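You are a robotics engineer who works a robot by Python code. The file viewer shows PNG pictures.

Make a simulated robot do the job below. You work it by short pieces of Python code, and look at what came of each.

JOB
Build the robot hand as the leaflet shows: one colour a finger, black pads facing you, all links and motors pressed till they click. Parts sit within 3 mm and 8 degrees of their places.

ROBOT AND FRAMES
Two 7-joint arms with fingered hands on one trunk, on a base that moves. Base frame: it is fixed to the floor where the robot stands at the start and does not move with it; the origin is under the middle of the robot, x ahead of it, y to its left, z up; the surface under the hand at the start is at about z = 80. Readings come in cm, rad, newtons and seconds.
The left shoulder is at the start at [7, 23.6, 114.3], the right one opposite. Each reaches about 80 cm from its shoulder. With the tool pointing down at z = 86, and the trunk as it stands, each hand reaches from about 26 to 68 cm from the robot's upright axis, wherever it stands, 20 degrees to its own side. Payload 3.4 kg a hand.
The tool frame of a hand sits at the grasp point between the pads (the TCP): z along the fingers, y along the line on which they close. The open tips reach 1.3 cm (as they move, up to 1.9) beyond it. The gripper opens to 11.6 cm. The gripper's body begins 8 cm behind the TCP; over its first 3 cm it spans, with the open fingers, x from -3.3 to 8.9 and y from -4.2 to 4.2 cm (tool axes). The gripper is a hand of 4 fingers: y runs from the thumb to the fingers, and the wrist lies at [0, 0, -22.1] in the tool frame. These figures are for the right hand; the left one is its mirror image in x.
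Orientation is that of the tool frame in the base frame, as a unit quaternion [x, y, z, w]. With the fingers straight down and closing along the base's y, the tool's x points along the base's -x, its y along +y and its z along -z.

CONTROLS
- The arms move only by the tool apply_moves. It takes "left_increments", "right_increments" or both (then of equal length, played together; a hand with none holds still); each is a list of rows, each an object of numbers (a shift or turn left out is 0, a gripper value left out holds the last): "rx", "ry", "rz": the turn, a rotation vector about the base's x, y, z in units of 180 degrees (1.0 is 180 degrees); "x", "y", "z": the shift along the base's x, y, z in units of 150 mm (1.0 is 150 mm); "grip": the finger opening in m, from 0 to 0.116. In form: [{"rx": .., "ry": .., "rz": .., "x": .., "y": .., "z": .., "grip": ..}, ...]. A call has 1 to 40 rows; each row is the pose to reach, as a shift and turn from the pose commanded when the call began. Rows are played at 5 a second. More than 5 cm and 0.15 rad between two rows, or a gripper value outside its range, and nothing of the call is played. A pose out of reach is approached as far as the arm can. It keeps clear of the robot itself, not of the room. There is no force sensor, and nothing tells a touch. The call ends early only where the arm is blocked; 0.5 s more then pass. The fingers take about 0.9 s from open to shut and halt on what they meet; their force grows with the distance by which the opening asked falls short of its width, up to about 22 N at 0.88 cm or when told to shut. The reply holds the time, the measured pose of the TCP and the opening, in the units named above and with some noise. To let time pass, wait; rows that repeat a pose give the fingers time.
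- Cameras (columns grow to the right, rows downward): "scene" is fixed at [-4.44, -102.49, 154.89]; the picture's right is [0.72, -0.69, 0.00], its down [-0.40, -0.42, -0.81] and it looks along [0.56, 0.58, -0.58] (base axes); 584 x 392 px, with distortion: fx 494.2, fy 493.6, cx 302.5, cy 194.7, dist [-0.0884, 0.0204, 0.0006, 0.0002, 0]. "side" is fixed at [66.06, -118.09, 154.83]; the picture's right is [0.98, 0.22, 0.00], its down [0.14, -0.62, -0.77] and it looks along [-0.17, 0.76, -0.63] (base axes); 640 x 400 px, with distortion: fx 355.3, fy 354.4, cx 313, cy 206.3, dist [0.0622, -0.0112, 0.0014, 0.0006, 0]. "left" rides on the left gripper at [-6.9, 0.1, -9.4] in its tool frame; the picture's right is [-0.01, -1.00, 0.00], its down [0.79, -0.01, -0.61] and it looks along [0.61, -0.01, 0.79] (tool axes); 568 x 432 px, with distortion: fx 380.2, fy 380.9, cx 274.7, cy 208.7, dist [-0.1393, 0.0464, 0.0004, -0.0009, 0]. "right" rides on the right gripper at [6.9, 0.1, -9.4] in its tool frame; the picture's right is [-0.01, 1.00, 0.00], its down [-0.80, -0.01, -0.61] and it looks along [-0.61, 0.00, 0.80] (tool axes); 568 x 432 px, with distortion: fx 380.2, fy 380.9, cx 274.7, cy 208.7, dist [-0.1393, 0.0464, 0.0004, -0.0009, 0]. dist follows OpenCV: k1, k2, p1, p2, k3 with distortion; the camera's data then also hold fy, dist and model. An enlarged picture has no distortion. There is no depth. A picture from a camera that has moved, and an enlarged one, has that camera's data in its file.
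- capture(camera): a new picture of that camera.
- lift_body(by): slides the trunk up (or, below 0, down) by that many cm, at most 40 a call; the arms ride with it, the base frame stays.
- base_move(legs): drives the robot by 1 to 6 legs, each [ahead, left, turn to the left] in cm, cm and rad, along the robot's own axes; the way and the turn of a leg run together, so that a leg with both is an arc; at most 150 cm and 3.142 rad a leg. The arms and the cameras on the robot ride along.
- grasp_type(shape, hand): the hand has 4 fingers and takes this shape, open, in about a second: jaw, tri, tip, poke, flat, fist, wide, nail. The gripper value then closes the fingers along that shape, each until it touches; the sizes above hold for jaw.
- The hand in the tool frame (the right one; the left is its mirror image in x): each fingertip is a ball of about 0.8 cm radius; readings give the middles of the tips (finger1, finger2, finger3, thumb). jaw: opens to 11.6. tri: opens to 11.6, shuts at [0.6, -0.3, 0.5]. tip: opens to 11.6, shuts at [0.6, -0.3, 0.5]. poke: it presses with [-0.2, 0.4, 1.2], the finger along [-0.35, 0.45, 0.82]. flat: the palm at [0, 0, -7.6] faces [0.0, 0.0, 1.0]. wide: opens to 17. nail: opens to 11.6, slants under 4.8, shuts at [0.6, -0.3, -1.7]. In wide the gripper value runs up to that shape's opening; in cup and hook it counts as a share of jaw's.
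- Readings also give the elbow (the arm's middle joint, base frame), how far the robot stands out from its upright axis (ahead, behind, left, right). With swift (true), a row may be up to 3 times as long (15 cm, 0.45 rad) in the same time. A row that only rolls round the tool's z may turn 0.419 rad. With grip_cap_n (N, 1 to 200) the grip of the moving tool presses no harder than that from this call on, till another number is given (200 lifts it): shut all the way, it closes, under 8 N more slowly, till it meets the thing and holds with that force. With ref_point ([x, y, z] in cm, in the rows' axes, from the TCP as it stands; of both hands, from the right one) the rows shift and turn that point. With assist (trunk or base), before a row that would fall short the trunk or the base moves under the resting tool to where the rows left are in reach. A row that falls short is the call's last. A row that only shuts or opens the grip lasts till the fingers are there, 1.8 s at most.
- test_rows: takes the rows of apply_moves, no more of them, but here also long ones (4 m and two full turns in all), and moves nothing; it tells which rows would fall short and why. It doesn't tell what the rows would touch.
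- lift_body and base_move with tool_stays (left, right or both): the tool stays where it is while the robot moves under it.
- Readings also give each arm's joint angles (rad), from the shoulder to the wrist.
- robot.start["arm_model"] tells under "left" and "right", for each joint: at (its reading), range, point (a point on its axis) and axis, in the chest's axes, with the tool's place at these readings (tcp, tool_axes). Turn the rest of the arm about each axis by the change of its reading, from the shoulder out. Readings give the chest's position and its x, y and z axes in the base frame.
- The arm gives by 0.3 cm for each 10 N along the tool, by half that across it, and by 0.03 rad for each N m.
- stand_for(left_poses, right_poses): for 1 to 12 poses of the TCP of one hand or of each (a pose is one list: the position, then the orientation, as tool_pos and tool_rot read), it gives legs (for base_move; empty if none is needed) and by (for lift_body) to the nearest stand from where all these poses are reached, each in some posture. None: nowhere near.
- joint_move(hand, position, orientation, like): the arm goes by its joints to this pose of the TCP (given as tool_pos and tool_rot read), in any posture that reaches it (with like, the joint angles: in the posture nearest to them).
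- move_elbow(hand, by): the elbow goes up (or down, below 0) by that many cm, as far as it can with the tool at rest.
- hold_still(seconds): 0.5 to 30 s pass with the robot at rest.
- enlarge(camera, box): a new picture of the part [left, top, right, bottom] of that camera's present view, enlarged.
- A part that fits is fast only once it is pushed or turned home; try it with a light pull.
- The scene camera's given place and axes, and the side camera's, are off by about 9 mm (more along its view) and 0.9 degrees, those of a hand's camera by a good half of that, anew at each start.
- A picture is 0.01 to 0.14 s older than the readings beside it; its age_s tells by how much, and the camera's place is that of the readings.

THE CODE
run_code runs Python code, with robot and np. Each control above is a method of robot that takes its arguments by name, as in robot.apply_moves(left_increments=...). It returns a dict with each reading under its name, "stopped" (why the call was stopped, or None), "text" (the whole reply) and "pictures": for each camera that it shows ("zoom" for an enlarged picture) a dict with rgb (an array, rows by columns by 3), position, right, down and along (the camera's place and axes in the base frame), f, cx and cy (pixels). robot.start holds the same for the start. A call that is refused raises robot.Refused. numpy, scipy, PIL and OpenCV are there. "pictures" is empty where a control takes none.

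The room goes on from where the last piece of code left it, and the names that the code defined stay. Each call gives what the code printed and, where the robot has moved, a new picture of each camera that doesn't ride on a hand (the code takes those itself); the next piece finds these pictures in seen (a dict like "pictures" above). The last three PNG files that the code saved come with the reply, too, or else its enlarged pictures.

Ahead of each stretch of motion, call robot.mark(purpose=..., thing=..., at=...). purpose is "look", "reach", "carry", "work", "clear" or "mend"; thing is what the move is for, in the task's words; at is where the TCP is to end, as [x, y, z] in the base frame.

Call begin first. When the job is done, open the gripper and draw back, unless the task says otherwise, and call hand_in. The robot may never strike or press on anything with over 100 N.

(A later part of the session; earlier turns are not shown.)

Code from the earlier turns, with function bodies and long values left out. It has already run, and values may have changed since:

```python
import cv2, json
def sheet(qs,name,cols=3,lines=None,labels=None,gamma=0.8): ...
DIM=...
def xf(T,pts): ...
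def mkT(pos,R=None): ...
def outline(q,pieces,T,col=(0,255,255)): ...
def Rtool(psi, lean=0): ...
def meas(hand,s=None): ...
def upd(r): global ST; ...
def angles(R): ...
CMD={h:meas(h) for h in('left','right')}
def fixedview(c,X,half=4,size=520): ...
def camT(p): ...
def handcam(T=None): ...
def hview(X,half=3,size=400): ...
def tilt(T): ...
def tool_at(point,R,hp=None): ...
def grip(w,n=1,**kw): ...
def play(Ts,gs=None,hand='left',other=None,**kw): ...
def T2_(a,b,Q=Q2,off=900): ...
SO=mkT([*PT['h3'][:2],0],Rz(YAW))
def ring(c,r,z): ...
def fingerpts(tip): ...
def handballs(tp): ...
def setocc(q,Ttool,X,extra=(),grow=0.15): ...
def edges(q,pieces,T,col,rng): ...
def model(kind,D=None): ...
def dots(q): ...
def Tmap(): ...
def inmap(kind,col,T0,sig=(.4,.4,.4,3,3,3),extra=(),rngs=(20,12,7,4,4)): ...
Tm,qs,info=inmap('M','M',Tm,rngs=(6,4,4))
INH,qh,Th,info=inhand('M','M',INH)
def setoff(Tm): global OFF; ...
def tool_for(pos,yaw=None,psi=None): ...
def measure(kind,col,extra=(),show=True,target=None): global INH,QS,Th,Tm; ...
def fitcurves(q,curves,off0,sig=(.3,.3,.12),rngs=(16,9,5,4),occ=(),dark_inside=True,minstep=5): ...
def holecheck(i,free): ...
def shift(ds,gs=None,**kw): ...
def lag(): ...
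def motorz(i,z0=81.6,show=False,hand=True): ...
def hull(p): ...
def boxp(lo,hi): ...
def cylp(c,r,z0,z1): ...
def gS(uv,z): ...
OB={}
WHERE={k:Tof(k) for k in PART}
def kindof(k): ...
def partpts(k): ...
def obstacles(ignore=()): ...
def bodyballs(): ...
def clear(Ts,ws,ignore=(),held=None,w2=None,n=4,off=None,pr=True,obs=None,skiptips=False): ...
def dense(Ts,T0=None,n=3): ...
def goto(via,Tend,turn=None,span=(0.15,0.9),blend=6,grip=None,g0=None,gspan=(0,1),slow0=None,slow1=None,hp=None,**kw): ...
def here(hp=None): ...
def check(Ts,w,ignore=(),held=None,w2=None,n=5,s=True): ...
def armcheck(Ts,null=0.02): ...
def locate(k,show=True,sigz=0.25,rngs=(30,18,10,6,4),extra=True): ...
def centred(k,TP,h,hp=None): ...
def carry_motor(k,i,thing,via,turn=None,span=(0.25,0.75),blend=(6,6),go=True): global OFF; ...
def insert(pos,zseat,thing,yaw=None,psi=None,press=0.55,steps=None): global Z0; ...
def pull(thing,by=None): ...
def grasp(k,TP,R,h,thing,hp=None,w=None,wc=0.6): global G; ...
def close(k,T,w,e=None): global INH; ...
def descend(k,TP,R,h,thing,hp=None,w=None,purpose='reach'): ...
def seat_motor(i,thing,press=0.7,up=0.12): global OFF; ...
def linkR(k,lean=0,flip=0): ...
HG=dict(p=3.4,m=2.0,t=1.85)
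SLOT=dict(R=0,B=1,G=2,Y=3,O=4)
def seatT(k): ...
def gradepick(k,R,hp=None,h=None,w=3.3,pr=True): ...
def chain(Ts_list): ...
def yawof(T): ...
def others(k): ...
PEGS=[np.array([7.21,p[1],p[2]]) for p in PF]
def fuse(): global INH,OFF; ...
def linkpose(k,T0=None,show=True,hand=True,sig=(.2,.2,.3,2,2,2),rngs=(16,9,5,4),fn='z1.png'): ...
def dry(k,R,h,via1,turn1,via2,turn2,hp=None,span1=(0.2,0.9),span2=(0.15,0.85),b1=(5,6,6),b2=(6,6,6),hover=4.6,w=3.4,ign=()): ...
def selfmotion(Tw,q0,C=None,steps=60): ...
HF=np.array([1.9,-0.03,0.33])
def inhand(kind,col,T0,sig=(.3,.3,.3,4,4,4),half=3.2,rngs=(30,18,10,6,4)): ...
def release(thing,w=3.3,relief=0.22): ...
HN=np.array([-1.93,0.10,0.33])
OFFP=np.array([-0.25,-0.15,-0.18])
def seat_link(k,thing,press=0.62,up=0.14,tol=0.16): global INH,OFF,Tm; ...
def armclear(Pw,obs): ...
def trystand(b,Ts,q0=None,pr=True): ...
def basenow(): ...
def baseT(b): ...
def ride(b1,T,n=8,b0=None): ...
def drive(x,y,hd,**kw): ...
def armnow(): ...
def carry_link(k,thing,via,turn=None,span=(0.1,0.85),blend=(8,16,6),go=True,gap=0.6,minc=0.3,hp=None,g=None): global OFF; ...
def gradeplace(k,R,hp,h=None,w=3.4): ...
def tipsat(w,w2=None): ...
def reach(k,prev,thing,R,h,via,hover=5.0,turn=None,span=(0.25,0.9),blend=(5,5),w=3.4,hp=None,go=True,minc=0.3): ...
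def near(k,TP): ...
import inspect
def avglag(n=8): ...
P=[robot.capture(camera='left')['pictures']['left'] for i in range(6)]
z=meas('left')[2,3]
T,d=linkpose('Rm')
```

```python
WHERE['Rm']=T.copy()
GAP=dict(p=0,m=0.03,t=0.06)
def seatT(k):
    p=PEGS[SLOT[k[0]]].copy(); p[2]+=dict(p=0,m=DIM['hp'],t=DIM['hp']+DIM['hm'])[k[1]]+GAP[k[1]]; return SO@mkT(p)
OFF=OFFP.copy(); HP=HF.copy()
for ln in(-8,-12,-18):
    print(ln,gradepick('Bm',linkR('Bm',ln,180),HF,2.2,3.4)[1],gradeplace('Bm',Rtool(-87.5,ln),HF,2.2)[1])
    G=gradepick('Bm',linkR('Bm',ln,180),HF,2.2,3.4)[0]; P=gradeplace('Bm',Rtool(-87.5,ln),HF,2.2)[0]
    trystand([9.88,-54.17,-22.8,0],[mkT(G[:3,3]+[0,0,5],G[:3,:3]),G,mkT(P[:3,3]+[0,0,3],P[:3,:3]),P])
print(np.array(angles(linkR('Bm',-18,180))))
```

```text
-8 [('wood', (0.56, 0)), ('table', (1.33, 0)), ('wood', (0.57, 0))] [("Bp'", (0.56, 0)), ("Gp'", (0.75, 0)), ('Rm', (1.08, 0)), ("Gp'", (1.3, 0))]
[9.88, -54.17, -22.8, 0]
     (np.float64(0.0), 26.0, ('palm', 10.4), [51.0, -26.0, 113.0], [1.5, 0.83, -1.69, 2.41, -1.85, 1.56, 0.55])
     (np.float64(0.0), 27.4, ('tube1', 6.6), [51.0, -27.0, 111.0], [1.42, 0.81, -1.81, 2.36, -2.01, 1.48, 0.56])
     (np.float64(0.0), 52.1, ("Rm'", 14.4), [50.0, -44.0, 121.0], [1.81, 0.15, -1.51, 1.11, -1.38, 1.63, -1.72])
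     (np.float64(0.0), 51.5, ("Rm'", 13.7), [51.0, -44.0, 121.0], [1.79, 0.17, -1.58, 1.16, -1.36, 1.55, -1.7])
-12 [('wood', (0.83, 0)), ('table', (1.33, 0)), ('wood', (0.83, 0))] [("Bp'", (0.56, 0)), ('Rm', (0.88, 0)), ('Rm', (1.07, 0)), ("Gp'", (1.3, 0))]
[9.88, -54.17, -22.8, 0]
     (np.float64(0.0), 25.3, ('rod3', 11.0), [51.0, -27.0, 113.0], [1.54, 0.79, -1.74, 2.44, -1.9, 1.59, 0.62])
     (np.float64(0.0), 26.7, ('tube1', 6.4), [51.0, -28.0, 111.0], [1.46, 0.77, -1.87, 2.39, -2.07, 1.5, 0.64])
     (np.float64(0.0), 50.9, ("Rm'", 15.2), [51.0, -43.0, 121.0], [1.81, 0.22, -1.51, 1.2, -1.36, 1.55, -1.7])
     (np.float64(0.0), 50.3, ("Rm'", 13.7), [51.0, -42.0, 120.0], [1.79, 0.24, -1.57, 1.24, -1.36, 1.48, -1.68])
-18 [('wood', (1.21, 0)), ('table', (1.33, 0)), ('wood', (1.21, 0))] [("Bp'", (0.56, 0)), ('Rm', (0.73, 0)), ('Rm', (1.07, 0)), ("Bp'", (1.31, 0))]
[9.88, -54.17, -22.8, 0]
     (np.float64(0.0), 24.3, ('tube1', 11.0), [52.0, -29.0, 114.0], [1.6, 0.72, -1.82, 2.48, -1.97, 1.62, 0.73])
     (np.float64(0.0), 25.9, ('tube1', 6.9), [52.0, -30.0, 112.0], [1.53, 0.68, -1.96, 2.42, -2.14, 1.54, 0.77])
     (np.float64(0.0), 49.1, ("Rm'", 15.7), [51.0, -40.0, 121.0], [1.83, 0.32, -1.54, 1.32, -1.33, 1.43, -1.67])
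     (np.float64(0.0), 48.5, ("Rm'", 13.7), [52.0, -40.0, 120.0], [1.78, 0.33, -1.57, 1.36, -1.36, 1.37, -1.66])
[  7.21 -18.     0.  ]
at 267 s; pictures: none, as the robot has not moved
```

```python
print([j['range'] for j in robot.start['arm_model']['left']['joints']] if 'joints' in robot.start['arm_model']['left'] else robot.start['arm_model']['left'])
print(OB['tube1'].mean(0),OB['tube2'].mean(0),OB['wood'].min(0),OB['wood'].max(0)); print(here())
viaB=lambda p,c:[p+[0,0,4.2],p+[-9,5,4.0],c+[-0.5,-1.5,9],c+[0,0,2]]
reach('Bm',('Rm','red middle link'),'blue middle link',linkR('Bm',-10,180),2.2,viaB,hover=4.6,turn=None,span=(0.2,0.85),blend=(3,7,7,2),go=False)
```

```text
{'at': [2.05111, 0.47124, -1.39539, 1.39923, -1.18106, 2.01027, -0.51609], 'range': [[-1.15192, 2.96706], [-0.40143, 2.56563], [-2.56563, 2.56563], [0.03491, 2.51327], [-2.86234, 2.86234], [-2.00713, 2.00713], [-3.00197, 3.00197]], 'point': [[6.72, 16.98, 0.02], [6.72, 23.67, 0.01], [13.2, 27.4, 3.4], [29.21, 33.58, 12.36], [35.61, 27.65, 17.5], [44.79, 11.42, 26.33], [44.81, 11.41, 20.83]], 'axis': [[0.0, -1.0, 0.0006], [-0.4641, 0.0005, 0.8858], [-0.7892, -0.4542, -0.4133], [0.5272, -0.156, -0.8353], [-0.4451, 0.7867, -0.4278], [0.8699, 0.4932, 0.0021], [-0.0031, 0.0013, 1.0]], 'slides': [False, False, False, False, False, False, False], 'tcp': [44.86, 11.39, 4.19], 'tool_axes': [[-1.0, 0.0003, -0.0031], [0.0003, 1.0, -0.0013], [0.0031, -0.0013, -1.0]]}
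[ 50.62 -58.36  86.58] [ 58.61 -57.98  86.58] [ 47.8 -60.5  80. ] [ 61.4 -55.7  81.3]
[ 58.96 -74.64 103.24]
clearance [("Rp'", (1.29, 0)), ("Gp'", (1.36, 0)), ("Bp'", (1.36, 0)), ('Bp', (1.72, 0)), ('Rp', (1.74, 0))]
clearance [('Rm', (0.47, 4))]
20 rows: every row is in reach
arm [("Rm'", (10.6, 14)), ('palm', (10.7, 18))] end q [ 1.74  0.79 -1.94  2.45 -1.83  1.42  0.63] q7 range 0.61 1.6
at 267 s; pictures: scene, side
```

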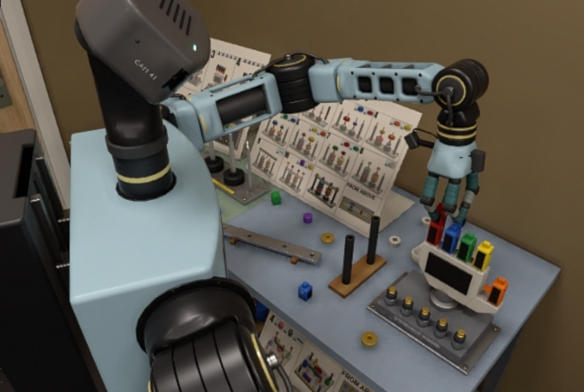

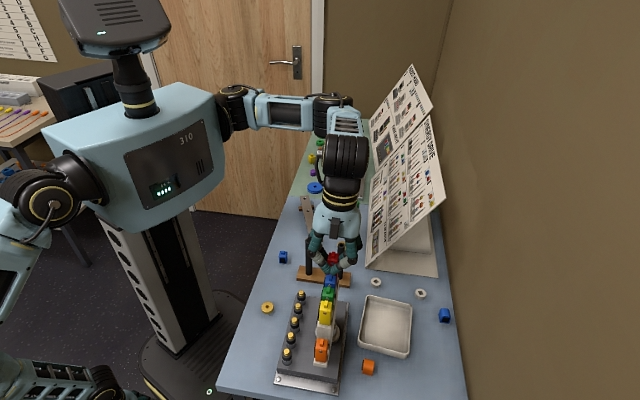

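```python
G,_=gradepick('Bm',linkR('Bm',-10,180),HF,2.2,3.4)
cl=clear([mkT(G[:3,3]+[0,0,z],G[:3,:3]) for z in (0,2,4,8,12)],3.4,['Bm'],off=np.zeros(3),n=5)
if dict(cl).get('tube1',(9,))[0]>1.0:
    TP=reach('Bm',('Rm','red middle link'),'blue middle link',linkR('Bm',-10,180),2.2,viaB,hover=4.6,turn=None,span=(0.2,0.85),blend=(3,7,7,2))
    T,d=linkpose('Rm',hand=False,fn='z2.png'); WHERE['Rm']=T.copy()
```

```text
clearance [('wood', (0.69, 0)), ('table', (1.33, 0)), ('tube1', (1.98, 0)), ('bar', (2.6, 0)), ('foot', (4.91, 0))]
clearance [("Rp'", (1.29, 0)), ("Gp'", (1.36, 0)), ("Bp'", (1.36, 0)), ('Bp', (1.72, 0)), ('Rp', (1.74, 0))]
clearance [('Rm', (0.47, 4))]
20 rows: every row is in reach
arm [("Rm'", (10.6, 14)), ('palm', (10.7, 18))] end q [ 1.74  0.79 -1.94  2.45 -1.83  1.42  0.63] q7 range 0.61 1.6
t 272.9 left [ 44.57 -54.39  87.62] psi/lean/side [  7.06 -10.14   0.41] w 3.4 q [ 1.45  0.83 -1.67  2.45 -1.91  1.61  0.59] elbow [51.54, -26.5, 111.57] base [9.88, -54.17, -0.398] chest z 114.46
Bm pos [ 42.78 -54.71  80.28] yaw 97.2 tilt(x,y) [-0. -0.] [(149, 0.3)] OFF here [-0.23 -0.15 -0.28]
Rm from its seat: pos [0.   0.01 0.02] yaw -0.4 tilt(x,y) [ 0. -0.] [(287, 0.5), (169, 1.0)]
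at 273 s; pictures: scene, side, z1.png, z2.png
```

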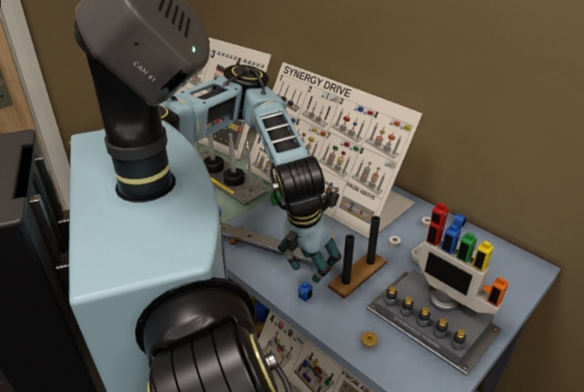

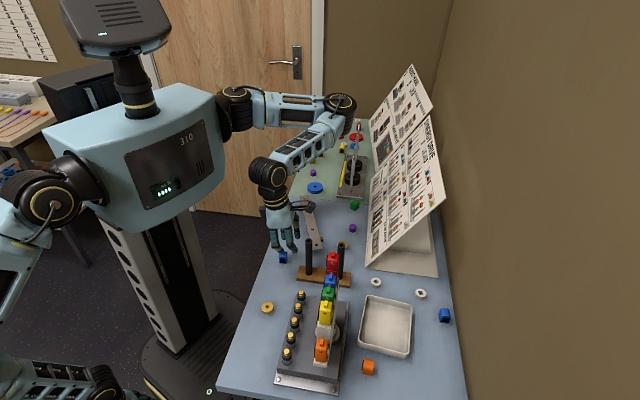

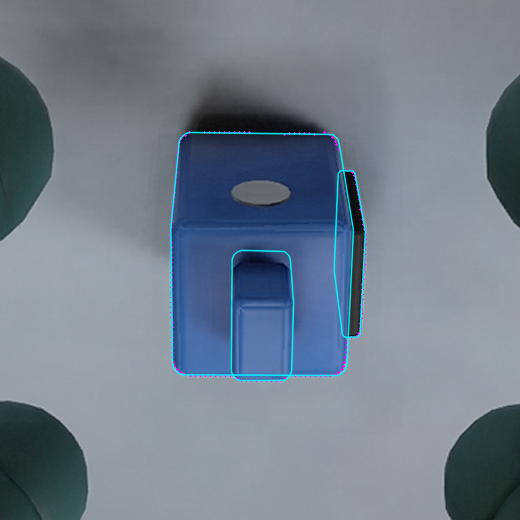

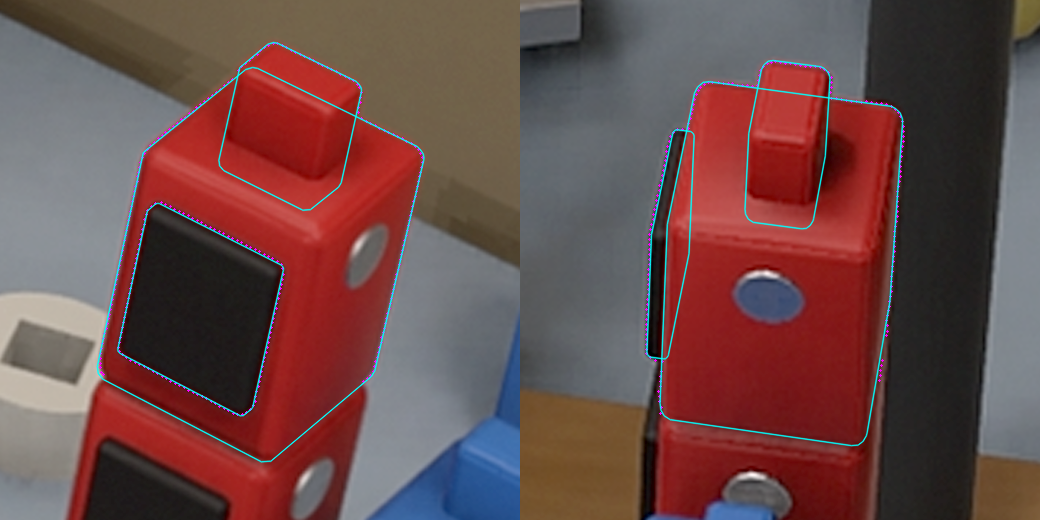

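```python
GAP=dict(p=0,m=0.045,t=0.09)
if near('Bm',TP): grasp('Bm',TP,Rtool(yawof(TP)-90,-10),2.2,'blue middle link',wc=0.3)
viaBc=lambda p,c:[p+[0,0,5],p+[1.5,-3,13],c+[-8,2,3.5],c+[0,-0.2,3.0]]
carry_link('Bm','blue middle link',viaBc,span=(0.2,0.85),blend=(4,7,6,2),go=False)
```

```text
clearance [('wood', (0.69, 11)), ('table', (1.33, 11)), ('tube1', (1.98, 11)), ('bar', (2.6, 11))]
off centre (tool) [0.05 0.03 0.06] [(138, 0.4)] pos [ 42.84 -54.77  79.99] yaw 97.4 tilt(x,y) [ 0. -0.]
held pos [ 42.85 -54.78  80.01] yaw 97.0 tilt(x,y) [-1.   0.3] [(94, 0.5)] w 1.02 [[-1.93, 0.42, 0.23], [1.94, 1.77, 0.41], [1.92, -1.49, 0.47], [-1.84, -0.62, 0.19]]
clearance [("Bp'", (0.56, 62)), ('Rm', (0.95, 55)), ("Rm'", (0.98, 52)), ('tube1', (1.19, 16)), ("Gp'", (1.44, 59))]
23 rows: every row is in reach
arm [('tube1', (7.6, 0)), ('rod3', (7.8, 0))] end q [ 1.87  0.2  -1.64  1.19 -1.27  1.51 -1.7 ] q7 range -1.7 0.59
at 281 s; pictures: scene, side, z1.png, z2.png
```

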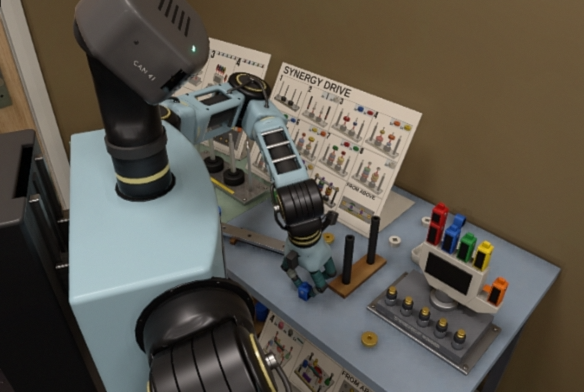

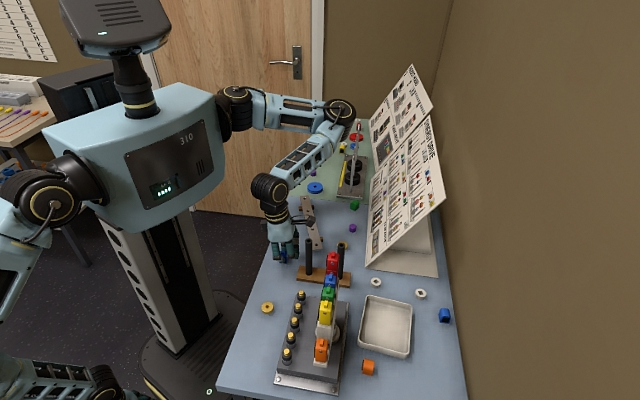

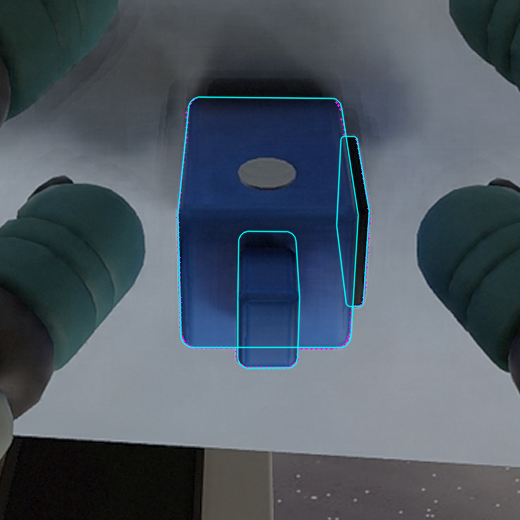

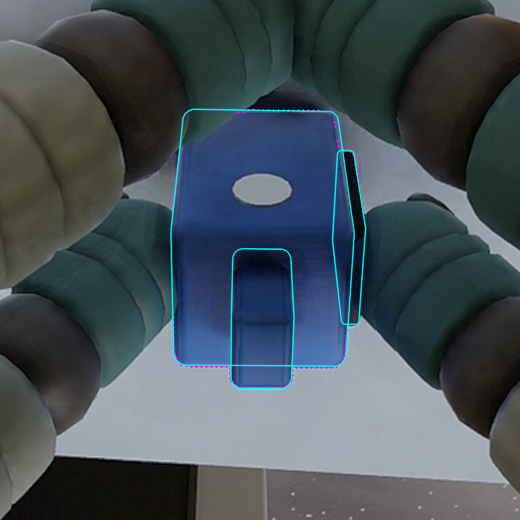

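```python
carry_link('Bm','blue middle link',viaBc,span=(0.2,0.85),blend=(4,7,6,2))
```

```text
clearance [("Bp'", (0.56, 62)), ('Rm', (0.95, 55)), ("Rm'", (0.98, 52)), ('tube1', (1.19, 16)), ("Gp'", (1.44, 59))]
23 rows: every row is in reach
arm [('tube1', (7.6, 0)), ('rod3', (7.8, 0))] end q [ 1.87  0.2  -1.64  1.19 -1.27  1.51 -1.7 ] q7 range -1.7 0.59
t 289.3 left [ 58.97 -76.01 104.73] psi/lean/side [-87.17  -9.25  -0.23] w 1.02 q [ 1.69  0.19 -1.35  1.2  -1.53  1.67 -1.67] elbow [51.49, -43.86, 118.52] base [9.88, -54.17, -0.398] chest z 114.64
hand pos [ 58.93 -74.11 101.86] yaw 3.0 tilt(x,y) [ 0.9 -0.7] [(83, 0.3)] | map pos [ 58.76 -74.36 101.61] yaw 2.7 tilt(x,y) [ 0.3 -0.2] [(72, 0.5), (12, 0.5)] | OFF [-0.18 -0.25 -0.25] | in tool [1.99 0.08 0.55]
error to target [ 0.02 -0.12  1.5 ]
at 291 s; pictures: scene, side, z1.png
```

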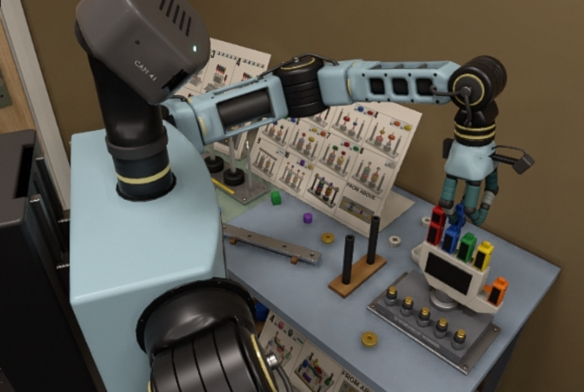

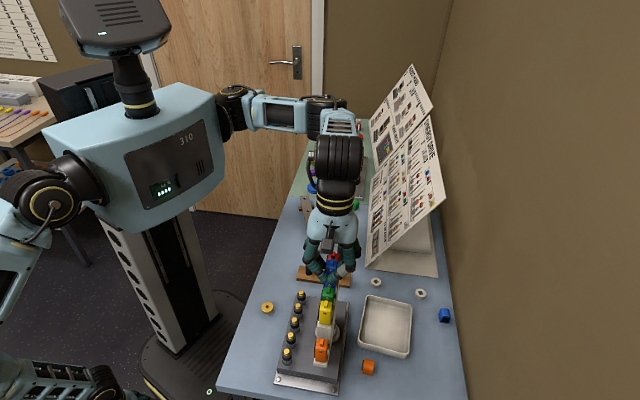

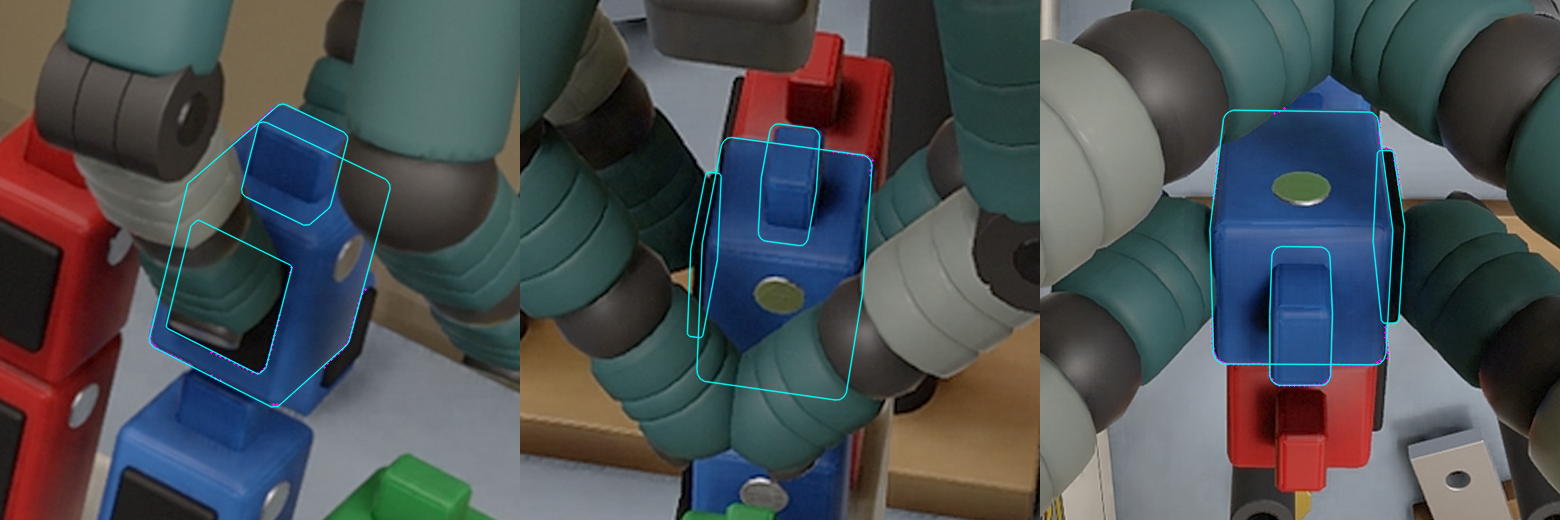

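```python
Tm[:3,3]=(Tm[:3,3]*2+Th[:3,3]+OFFP)/3
ok=seat_link('Bm','blue middle link',up=0.15); print(ok)
```

```text
pressed: lag [-0.03 -0.15  0.5 ] w 1.1
Bm from its seat: pos [-0.06 -0.02  0.05] yaw 0.1 tilt(x,y) [-0.2  0.2] [(39, 0.3), (22, 0.7)]
False
at 295 s; pictures: scene, side, z1.png
```

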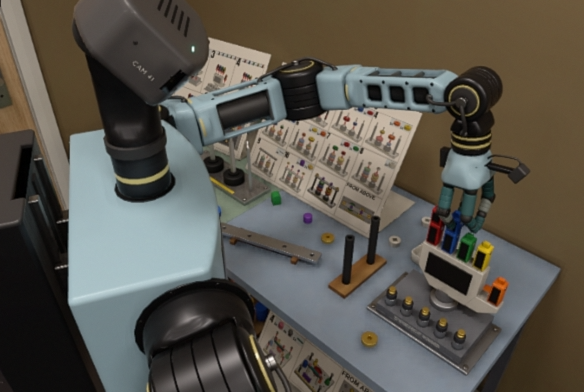

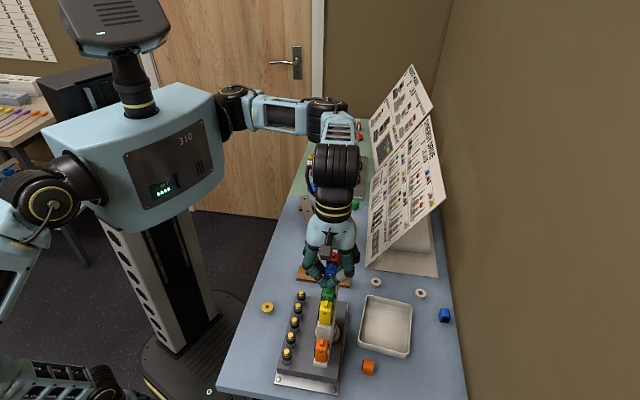

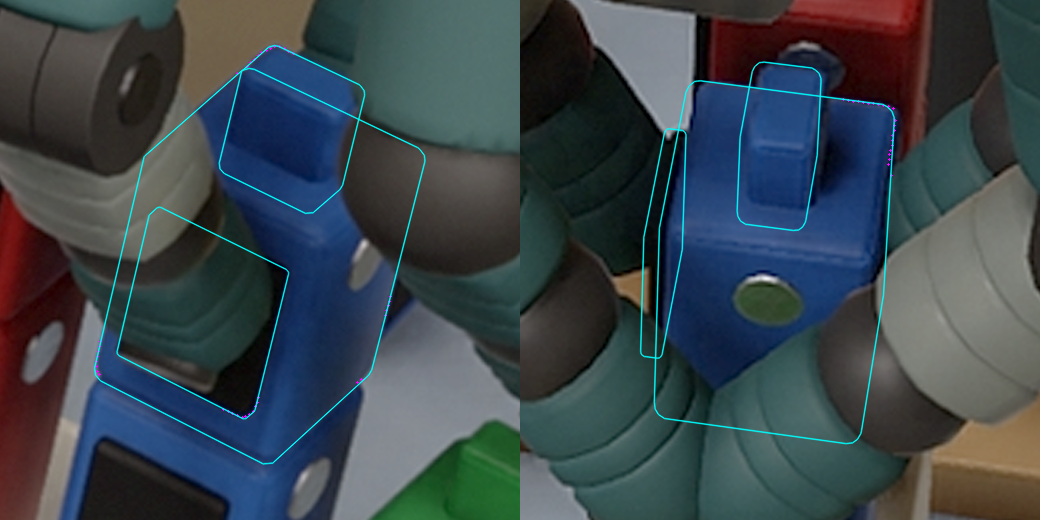

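```python
def overlay(k,T=None,fn='z1.png',half=2.4,size=700,dz=1.6):
    T=seatT(k) if T is None else T; X=xf(T,np.array([0,0,dz])); qs=[fixedview(c,X,half,size) for c in 'SD']
    sheet(qs,fn,cols=2,lines={j:outline(q,model(k[1]),T) for j,q in enumerate(qs)},gamma=0.6); return qs
qs=overlay('Bm'); sheet(qs,'z2.png',cols=2,gamma=0.6)
```

```text
at 297 s; pictures: z1.png, z2.png
```

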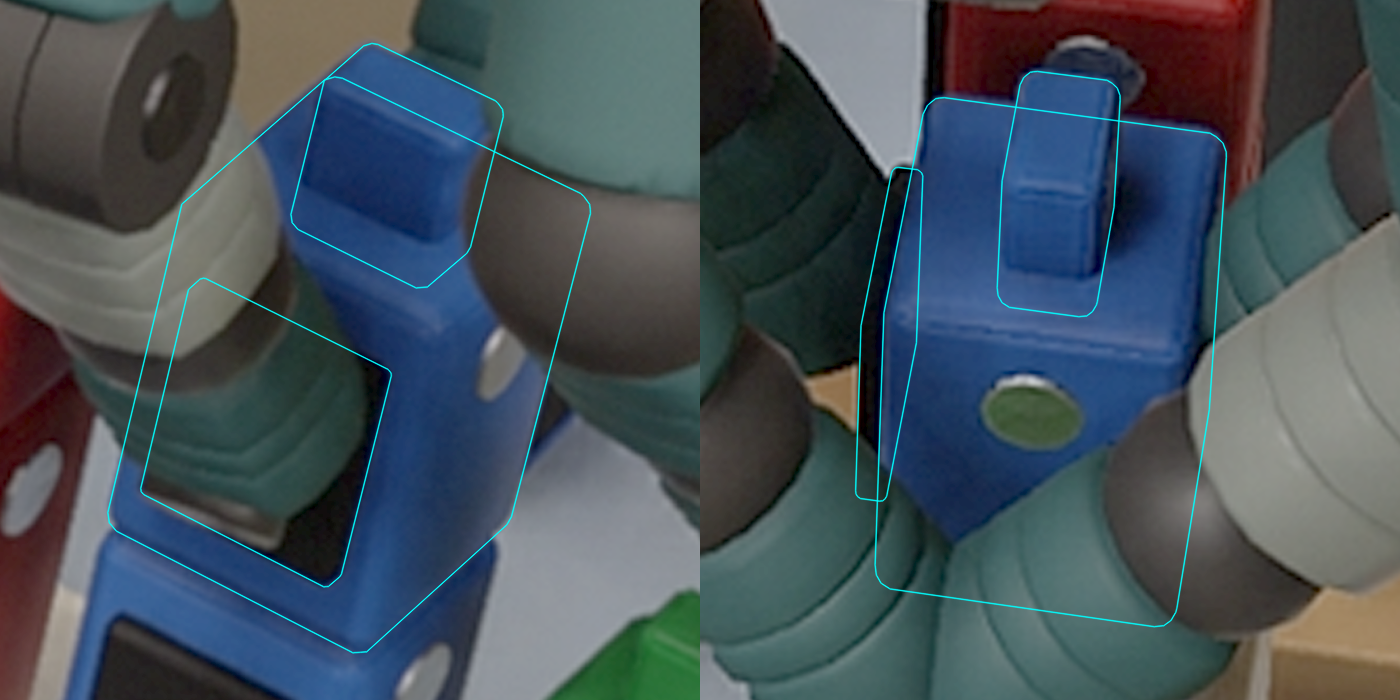

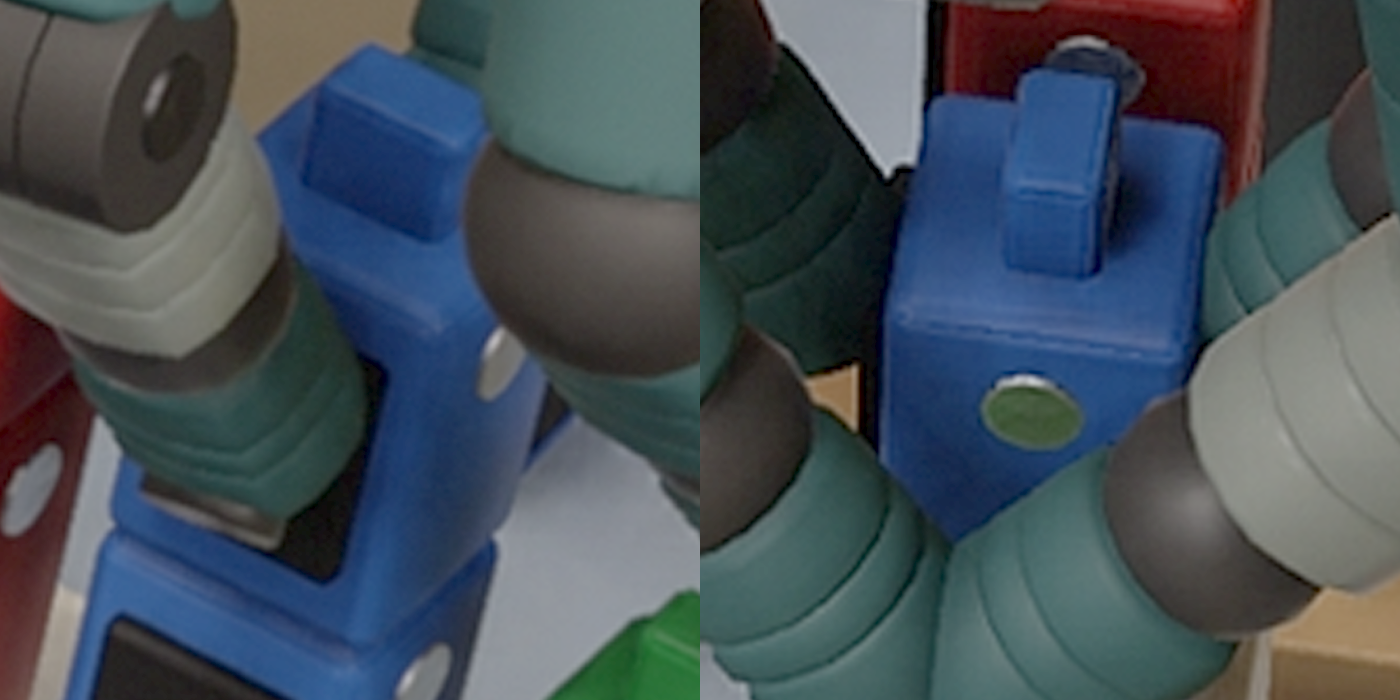

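```python
q0=qs
pull('blue middle link',by=0.62+0.17); T,d=linkpose('Bm',show=False)
qs=overlay('Bm')
def pxshift(a,b,box):
    x0,y0,x1,y1=box; A=cv2.cvtColor(a['rgb'],cv2.COLOR_RGB2GRAY).astype(np.float32); B=cv2.cvtColor(b['rgb'],cv2.COLOR_RGB2GRAY).astype(np.float32)
    m=30; r=cv2.matchTemplate(B[max(0,y0-m):y1+m,max(0,x0-m):x1+m],A[y0:y1,x0:x1],cv2.TM_CCOEFF_NORMED); _,v,_,l=cv2.minMaxLoc(r); return l[0]-min(m,x0),l[1]-min(m,y0),round(v,3)
print(pxshift(q0[0],qs[0],(290,35,450,250)),pxshift(q0[1],qs[1],(240,150,480,470)))
```

```text
pulled: lag [-0.1   0.07 -0.19] hand rose 0.1
Bm from its seat: pos [-0.05 -0.01  0.04] yaw 0.6 tilt(x,y) [0.1 0.1] [(60, 0.4), (20, 0.8)]
(0, -1, 0.982) (1, 0, 0.972)
at 301 s; pictures: scene, side, z1.png
```

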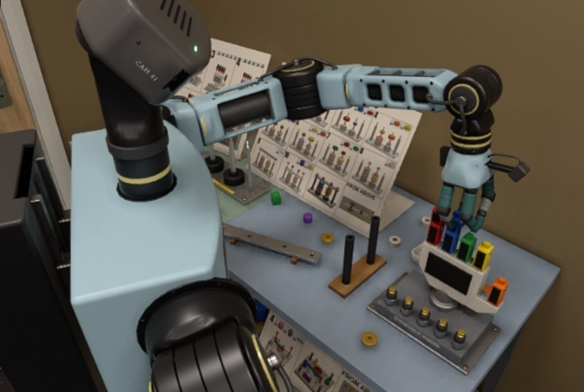

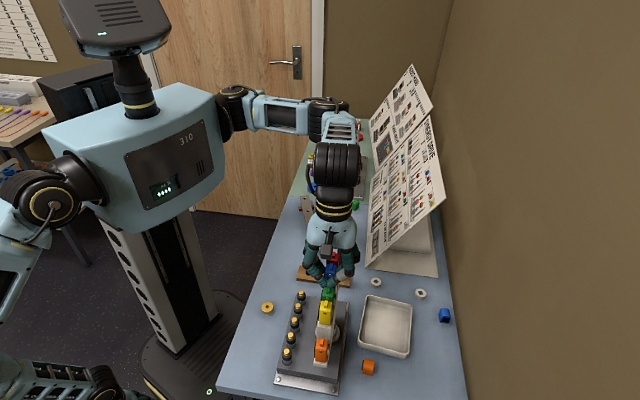

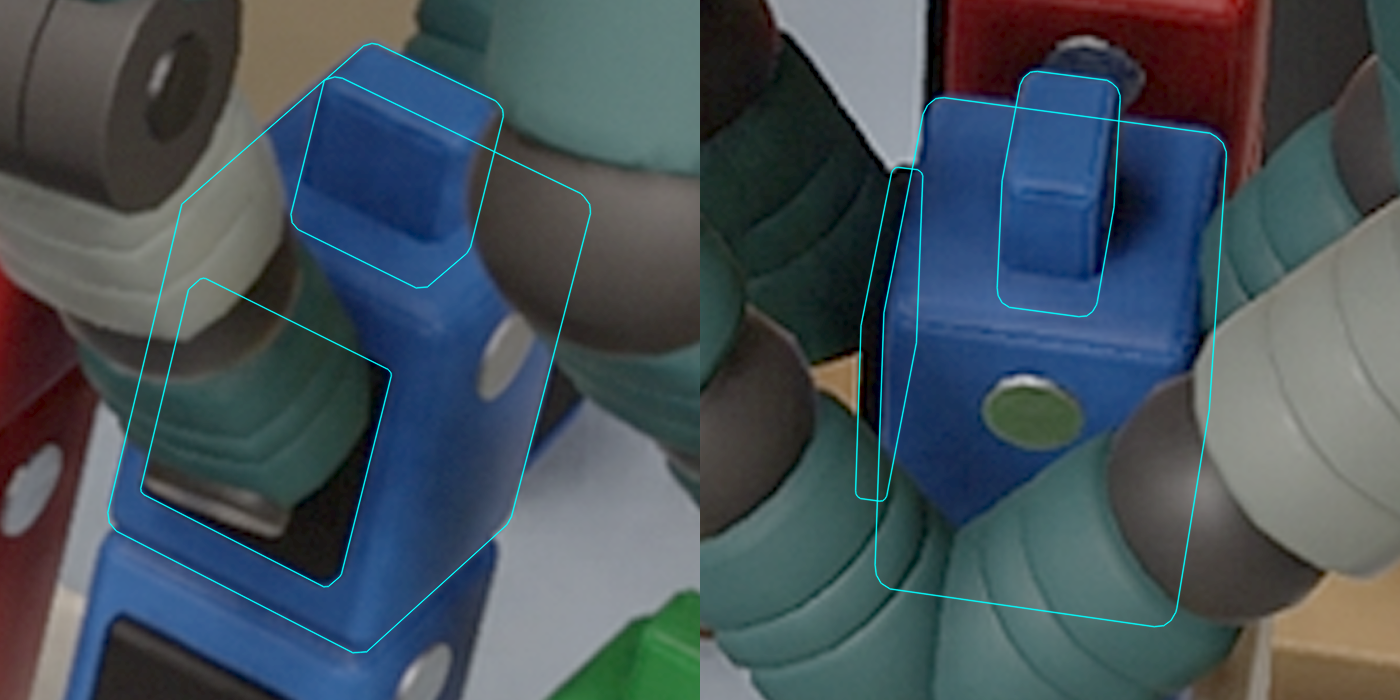

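```python
WHERE['Bm']=seatT('Bm'); GAP=dict(p=0,m=0.06,t=0.12); OFF=OFFP.copy()
BN=[9.88,-54.17,-22.8,0]
def options(k,opts,stand=BN,stand2=None,h=None):
    h=h or HG[k[1]]
    for hp,fl,ln,psi in opts:
        G,a=gradepick(k,linkR(k,ln,fl),hp,h,3.4); P,b=gradeplace(k,Rtool(psi,ln),hp,h)
        print('near' if hp[0]<0 else 'far',fl,ln,'psi',round(angles(G[:3,:3])[0]),a,'|',b)
        o=trystand(stand,[G],pr=False)+trystand(stand2 or stand,[P],pr=False)
        for x in o: print('     ',x)
options('Gm',[(HN,0,6,92.5),(HN,0,12,92.5),(HF,180,-12,-87.5)])
```

```text
near 0 6 psi -14 [('gs', (0.17, 0)), ('gb', (0.28, 0)), ('gb', (0.28, 0))] | [("Gp'", (0.25, 0)), ("Yp'", (0.68, 0)), ('Bm', (1.17, 0)), ("Gp'", (1.33, 0))]
      (np.float64(0.0), 53.4, ('rod1', 12.3), [24.0, -8.0, 114.0], [1.52, 2.11, -1.94, 1.0, -1.41, 1.3, -2.55])
      (np.float64(0.0), 54.5, ('Rm', 11.9), [49.0, -49.0, 119.0], [1.73, -0.01, -1.47, 0.89, -1.48, 1.65, 1.37])
near 0 12 psi -14 [('gs', (0.17, 0)), ('rs', (0.56, 0)), ('gb', (0.68, 0))] | [("Gp'", (0.25, 0)), ('Bm', (0.63, 0)), ('Bm', (1.12, 0)), ("Gp'", (1.33, 0))]
      (np.float64(0.0), 53.7, ('rod1', 10.4), [26.0, -8.0, 114.0], [1.47, 2.04, -1.95, 0.97, -1.44, 1.34, -2.5])
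      (np.float64(0.0), 52.7, ("Rm'", 12.5), [50.0, -46.0, 119.0], [1.71, 0.1, -1.45, 1.06, -1.48, 1.55, 1.42])
far 180 -12 psi 166 [('gs', (0.21, 0)), ('rs', (0.5, 0)), ('gs', (0.48, 0))] | [("Gp'", (0.55, 0)), ('Bm', (0.85, 0)), ('Bm', (1.1, 0)), ("Yp'", (1.29, 0))]
      (np.float64(72.96), 36.2, ('rod2', 5.6), [24.0, -11.0, 127.0], [0.68, 2.31, -1.51, 2.0, -1.49, 0.92, -3.0])
      (np.float64(0.0), 52.6, ("Rm'", 12.4), [50.0, -46.0, 119.0], [1.71, 0.1, -1.44, 1.07, -1.49, 1.55, -1.72])
at 301 s; pictures: none, as the robot has not moved
```

```python
def options(k,opts,stand=BN,stand2=None,h=None,w=3.4):
    global HP
    h=h or HG[k[1]]; keep=HP.copy()
    for hp,fl,ln,psi in opts:
        HP=hp.copy()
        G,a=gradepick(k,linkR(k,ln,fl),hp,h,w); P,b=gradeplace(k,Rtool(psi,ln),hp,h)
        print('near' if hp[0]<0 else 'far',fl,ln,'psi',round(angles(G[:3,:3])[0]),a,'|',b)
        o=trystand(stand,[G],pr=False)+trystand(stand2 or stand,[P],pr=False)
        for x in o: print('     ',x)
    HP=keep
for n in('gs','gb','rs'): print(n,OB[n].mean(0),np.ptp(OB[n],axis=0))
options('Gm',[(HN,0,8,92.5),(HN,0,11,92.5)],h=2.35)
options('Gm',[(HN,0,9,92.5)],h=2.3,w=3.0)
qs=[fixedview('D',[44,13,81],9,700)]
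sheet(qs,'z1.png',cols=1,lines=[np.vstack([OB[n][12:],OB[n][12:13]]) for n in('gs','gb','rs')]+outline(qs[0],model('m'),WHERE['Gm']),gamma=0.7)
```

```text
gs [39.12 10.92 80.73] [3.73 3.73 1.45]
gb [38.79 18.41 80.73] [6.   6.   1.45]
rs [45.98 18.73 80.73] [3.93 3.93 1.45]
near 0 8 psi -14 [('gs', (0.17, 0)), ('gb', (0.56, 0)), ('gs', (0.51, 0))] | [("Gp'", (0.58, 0)), ('Bm', (0.96, 0)), ('Bm', (1.15, 0)), ("Gp'", (1.33, 0))]
      (np.float64(0.0), 53.5, ('rod1', 11.7), [24.0, -8.0, 114.0], [1.51, 2.09, -1.94, 0.99, -1.42, 1.32, -2.53])
      (np.float64(0.0), 53.9, ("Rm'", 12.0), [49.0, -48.0, 119.0], [1.73, 0.03, -1.46, 0.95, -1.48, 1.62, 1.39])
near 0 11 psi -14 [('gs', (0.17, 0)), ('rs', (0.57, 0)), ('gs', (0.51, 0))] | [("Gp'", (0.58, 0)), ('Bm', (0.88, 0)), ('Bm', (1.13, 0)), ("Gp'", (1.33, 0))]
      (np.float64(0.0), 53.6, ('rod1', 10.7), [25.0, -8.0, 114.0], [1.48, 2.06, -1.94, 0.98, -1.44, 1.33, -2.51])
      (np.float64(0.0), 53.0, ("Rm'", 12.1), [50.0, -46.0, 119.0], [1.72, 0.08, -1.45, 1.04, -1.48, 1.57, 1.41])
near 0 9 psi -14 [('gs', (0.27, 0)), ('gb', (0.58, 0)), ('gs', (0.46, 0))] | [("Gp'", (0.58, 0)), ('Bm', (0.93, 0)), ('Bm', (1.15, 0)), ("Gp'", (1.33, 0))]
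      (np.float64(0.0), 53.5, ('rod1', 11.4), [25.0, -8.0, 114.0], [1.5, 2.08, -1.94, 0.99, -1.43, 1.32, -2.52])
      (np.float64(0.0), 53.6, ("Rm'", 11.9), [49.0, -47.0, 119.0], [1.72, 0.05, -1.46, 0.98, -1.48, 1.6, 1.39])
at 303 s; pictures: z1.png
```

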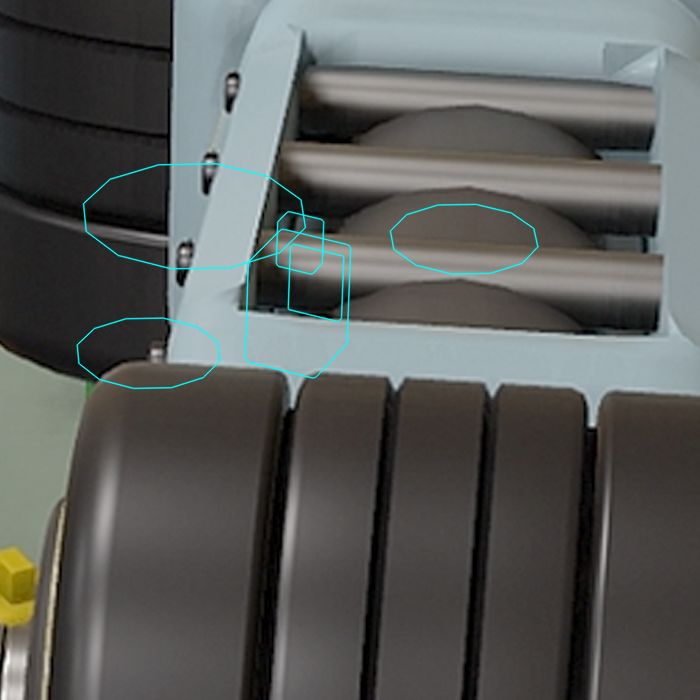

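```python
HP=HN.copy(); OFF=OFFP.copy()
viaG=lambda p,c:[p+[0,0,4.8],[53,-45,107],c+[2,-14,17],c+[0,0,4]]
TP=reach('Gm',('Bm','blue middle link'),'green middle link',linkR('Gm',10),2.25,viaG,span=(0.15,0.8),blend=(3.5,14,12,3))
T,d=linkpose('Bm',hand=False,fn='z2.png')
```

```text
clearance [('Rm', (1.02, 4)), ("Rm'", (1.15, 6)), ("Bp'", (1.25, 0)), ("Rp'", (1.57, 0)), ("Gp'", (1.62, 0))]
clearance [('Bm', (0.51, 4))]
28 rows: every row is in reach
arm [('rod1', (10.8, 27)), ('rod2', (12.7, 12))] end q [ 1.17  2.1  -1.76  1.04 -1.26  1.33 -2.54] q7 range -2.54 -1.38
t 312.7 left [40.76 14.61 87.93] psi/lean/side [-13.95   9.93  -0.06] w 3.49 q [ 1.39  2.13 -1.75  1.05 -1.46  1.43 -2.51] elbow [24.1, -7.84, 116.54] base [9.88, -54.17, -0.398] chest z 114.51
Gm pos [42.46 14.15 80.22] yaw -103.4 tilt(x,y) [ 0. -0.] [(119, 0.7)] OFF here [-0.09  0.12 -0.22]
Bm from its seat: pos [-0.06 -0.02  0.  ] yaw 0.8 tilt(x,y) [1.  0.5] [(274, 0.7), (165, 1.0)]
at 313 s; pictures: scene, side, z1.png, z2.png
```

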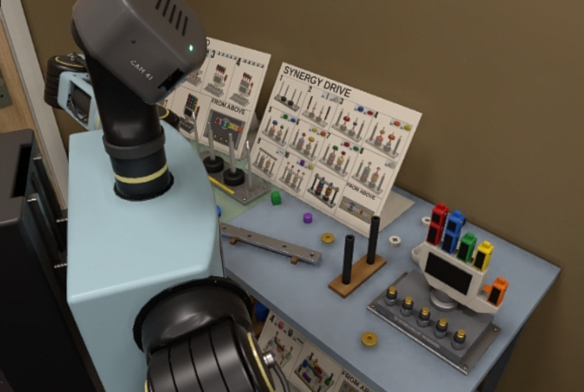

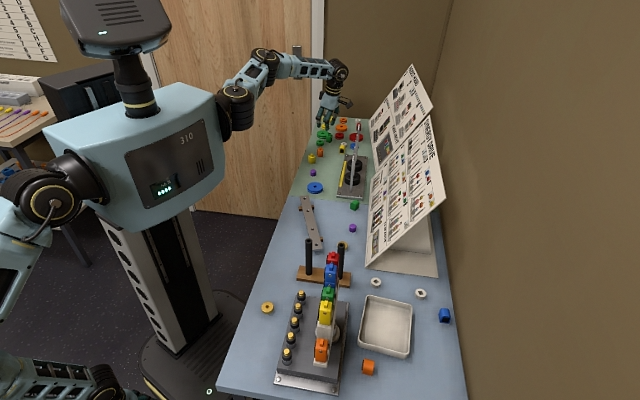

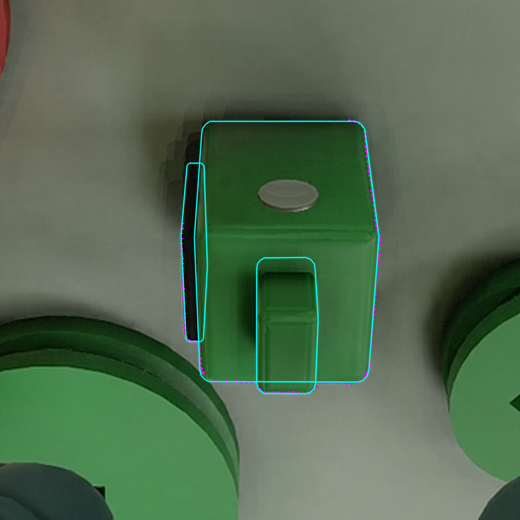

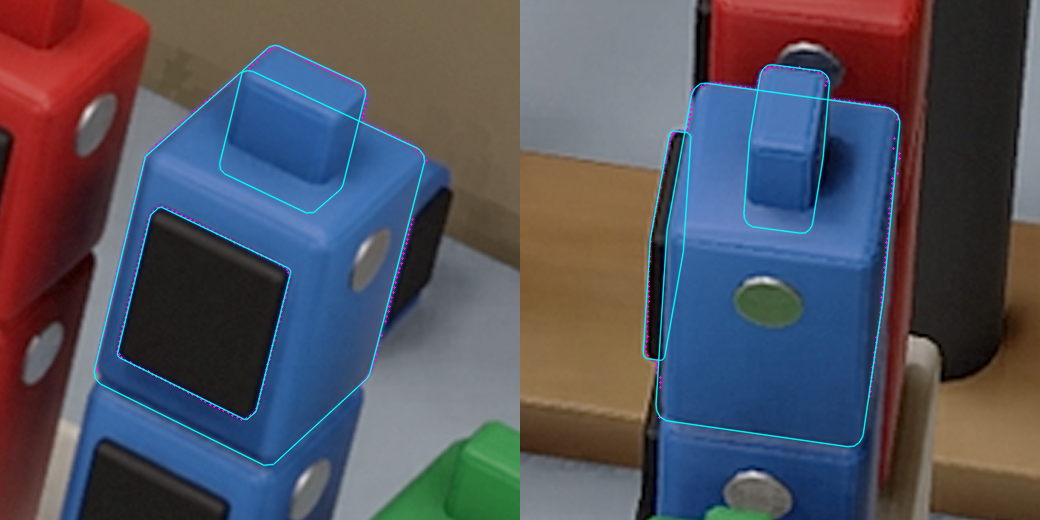

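```python
off=WHERE['Gm'][:3,3]-TP[:3,3]
q=hview(TP[:3,3]+[0,0,1],6.5,800)
G=tool_at(xf(TP,np.array([-0.09,0,2.25])),Rtool(yawof(TP)+90,10))
def circ(c,r,n=24): a=np.linspace(0,2*np.pi,n); return np.c_[c[0]+r*np.cos(a),c[1]+r*np.sin(a),np.full(n,c[2])]
L=[np.vstack([OB[n][12:],OB[n][12:13]])-off for n in('gs','gb','rs')]+[(circ(xf(G,np.array(t)),0.8),(255,0,255)) for t in tipsat(3.4,None)]
sheet([q],'z1.png',cols=1,lines=L,gamma=0.7)
print([xf(G,np.array(t)).round(2) for t in tipsat(3.4,None)])
```

```text
[array([43.02, 16.58, 82.41]), array([39.36, 17.45, 83.07]), array([38.2 , 12.59, 83.07]), array([41.86, 11.71, 82.41])]
at 313 s; pictures: z1.png
```

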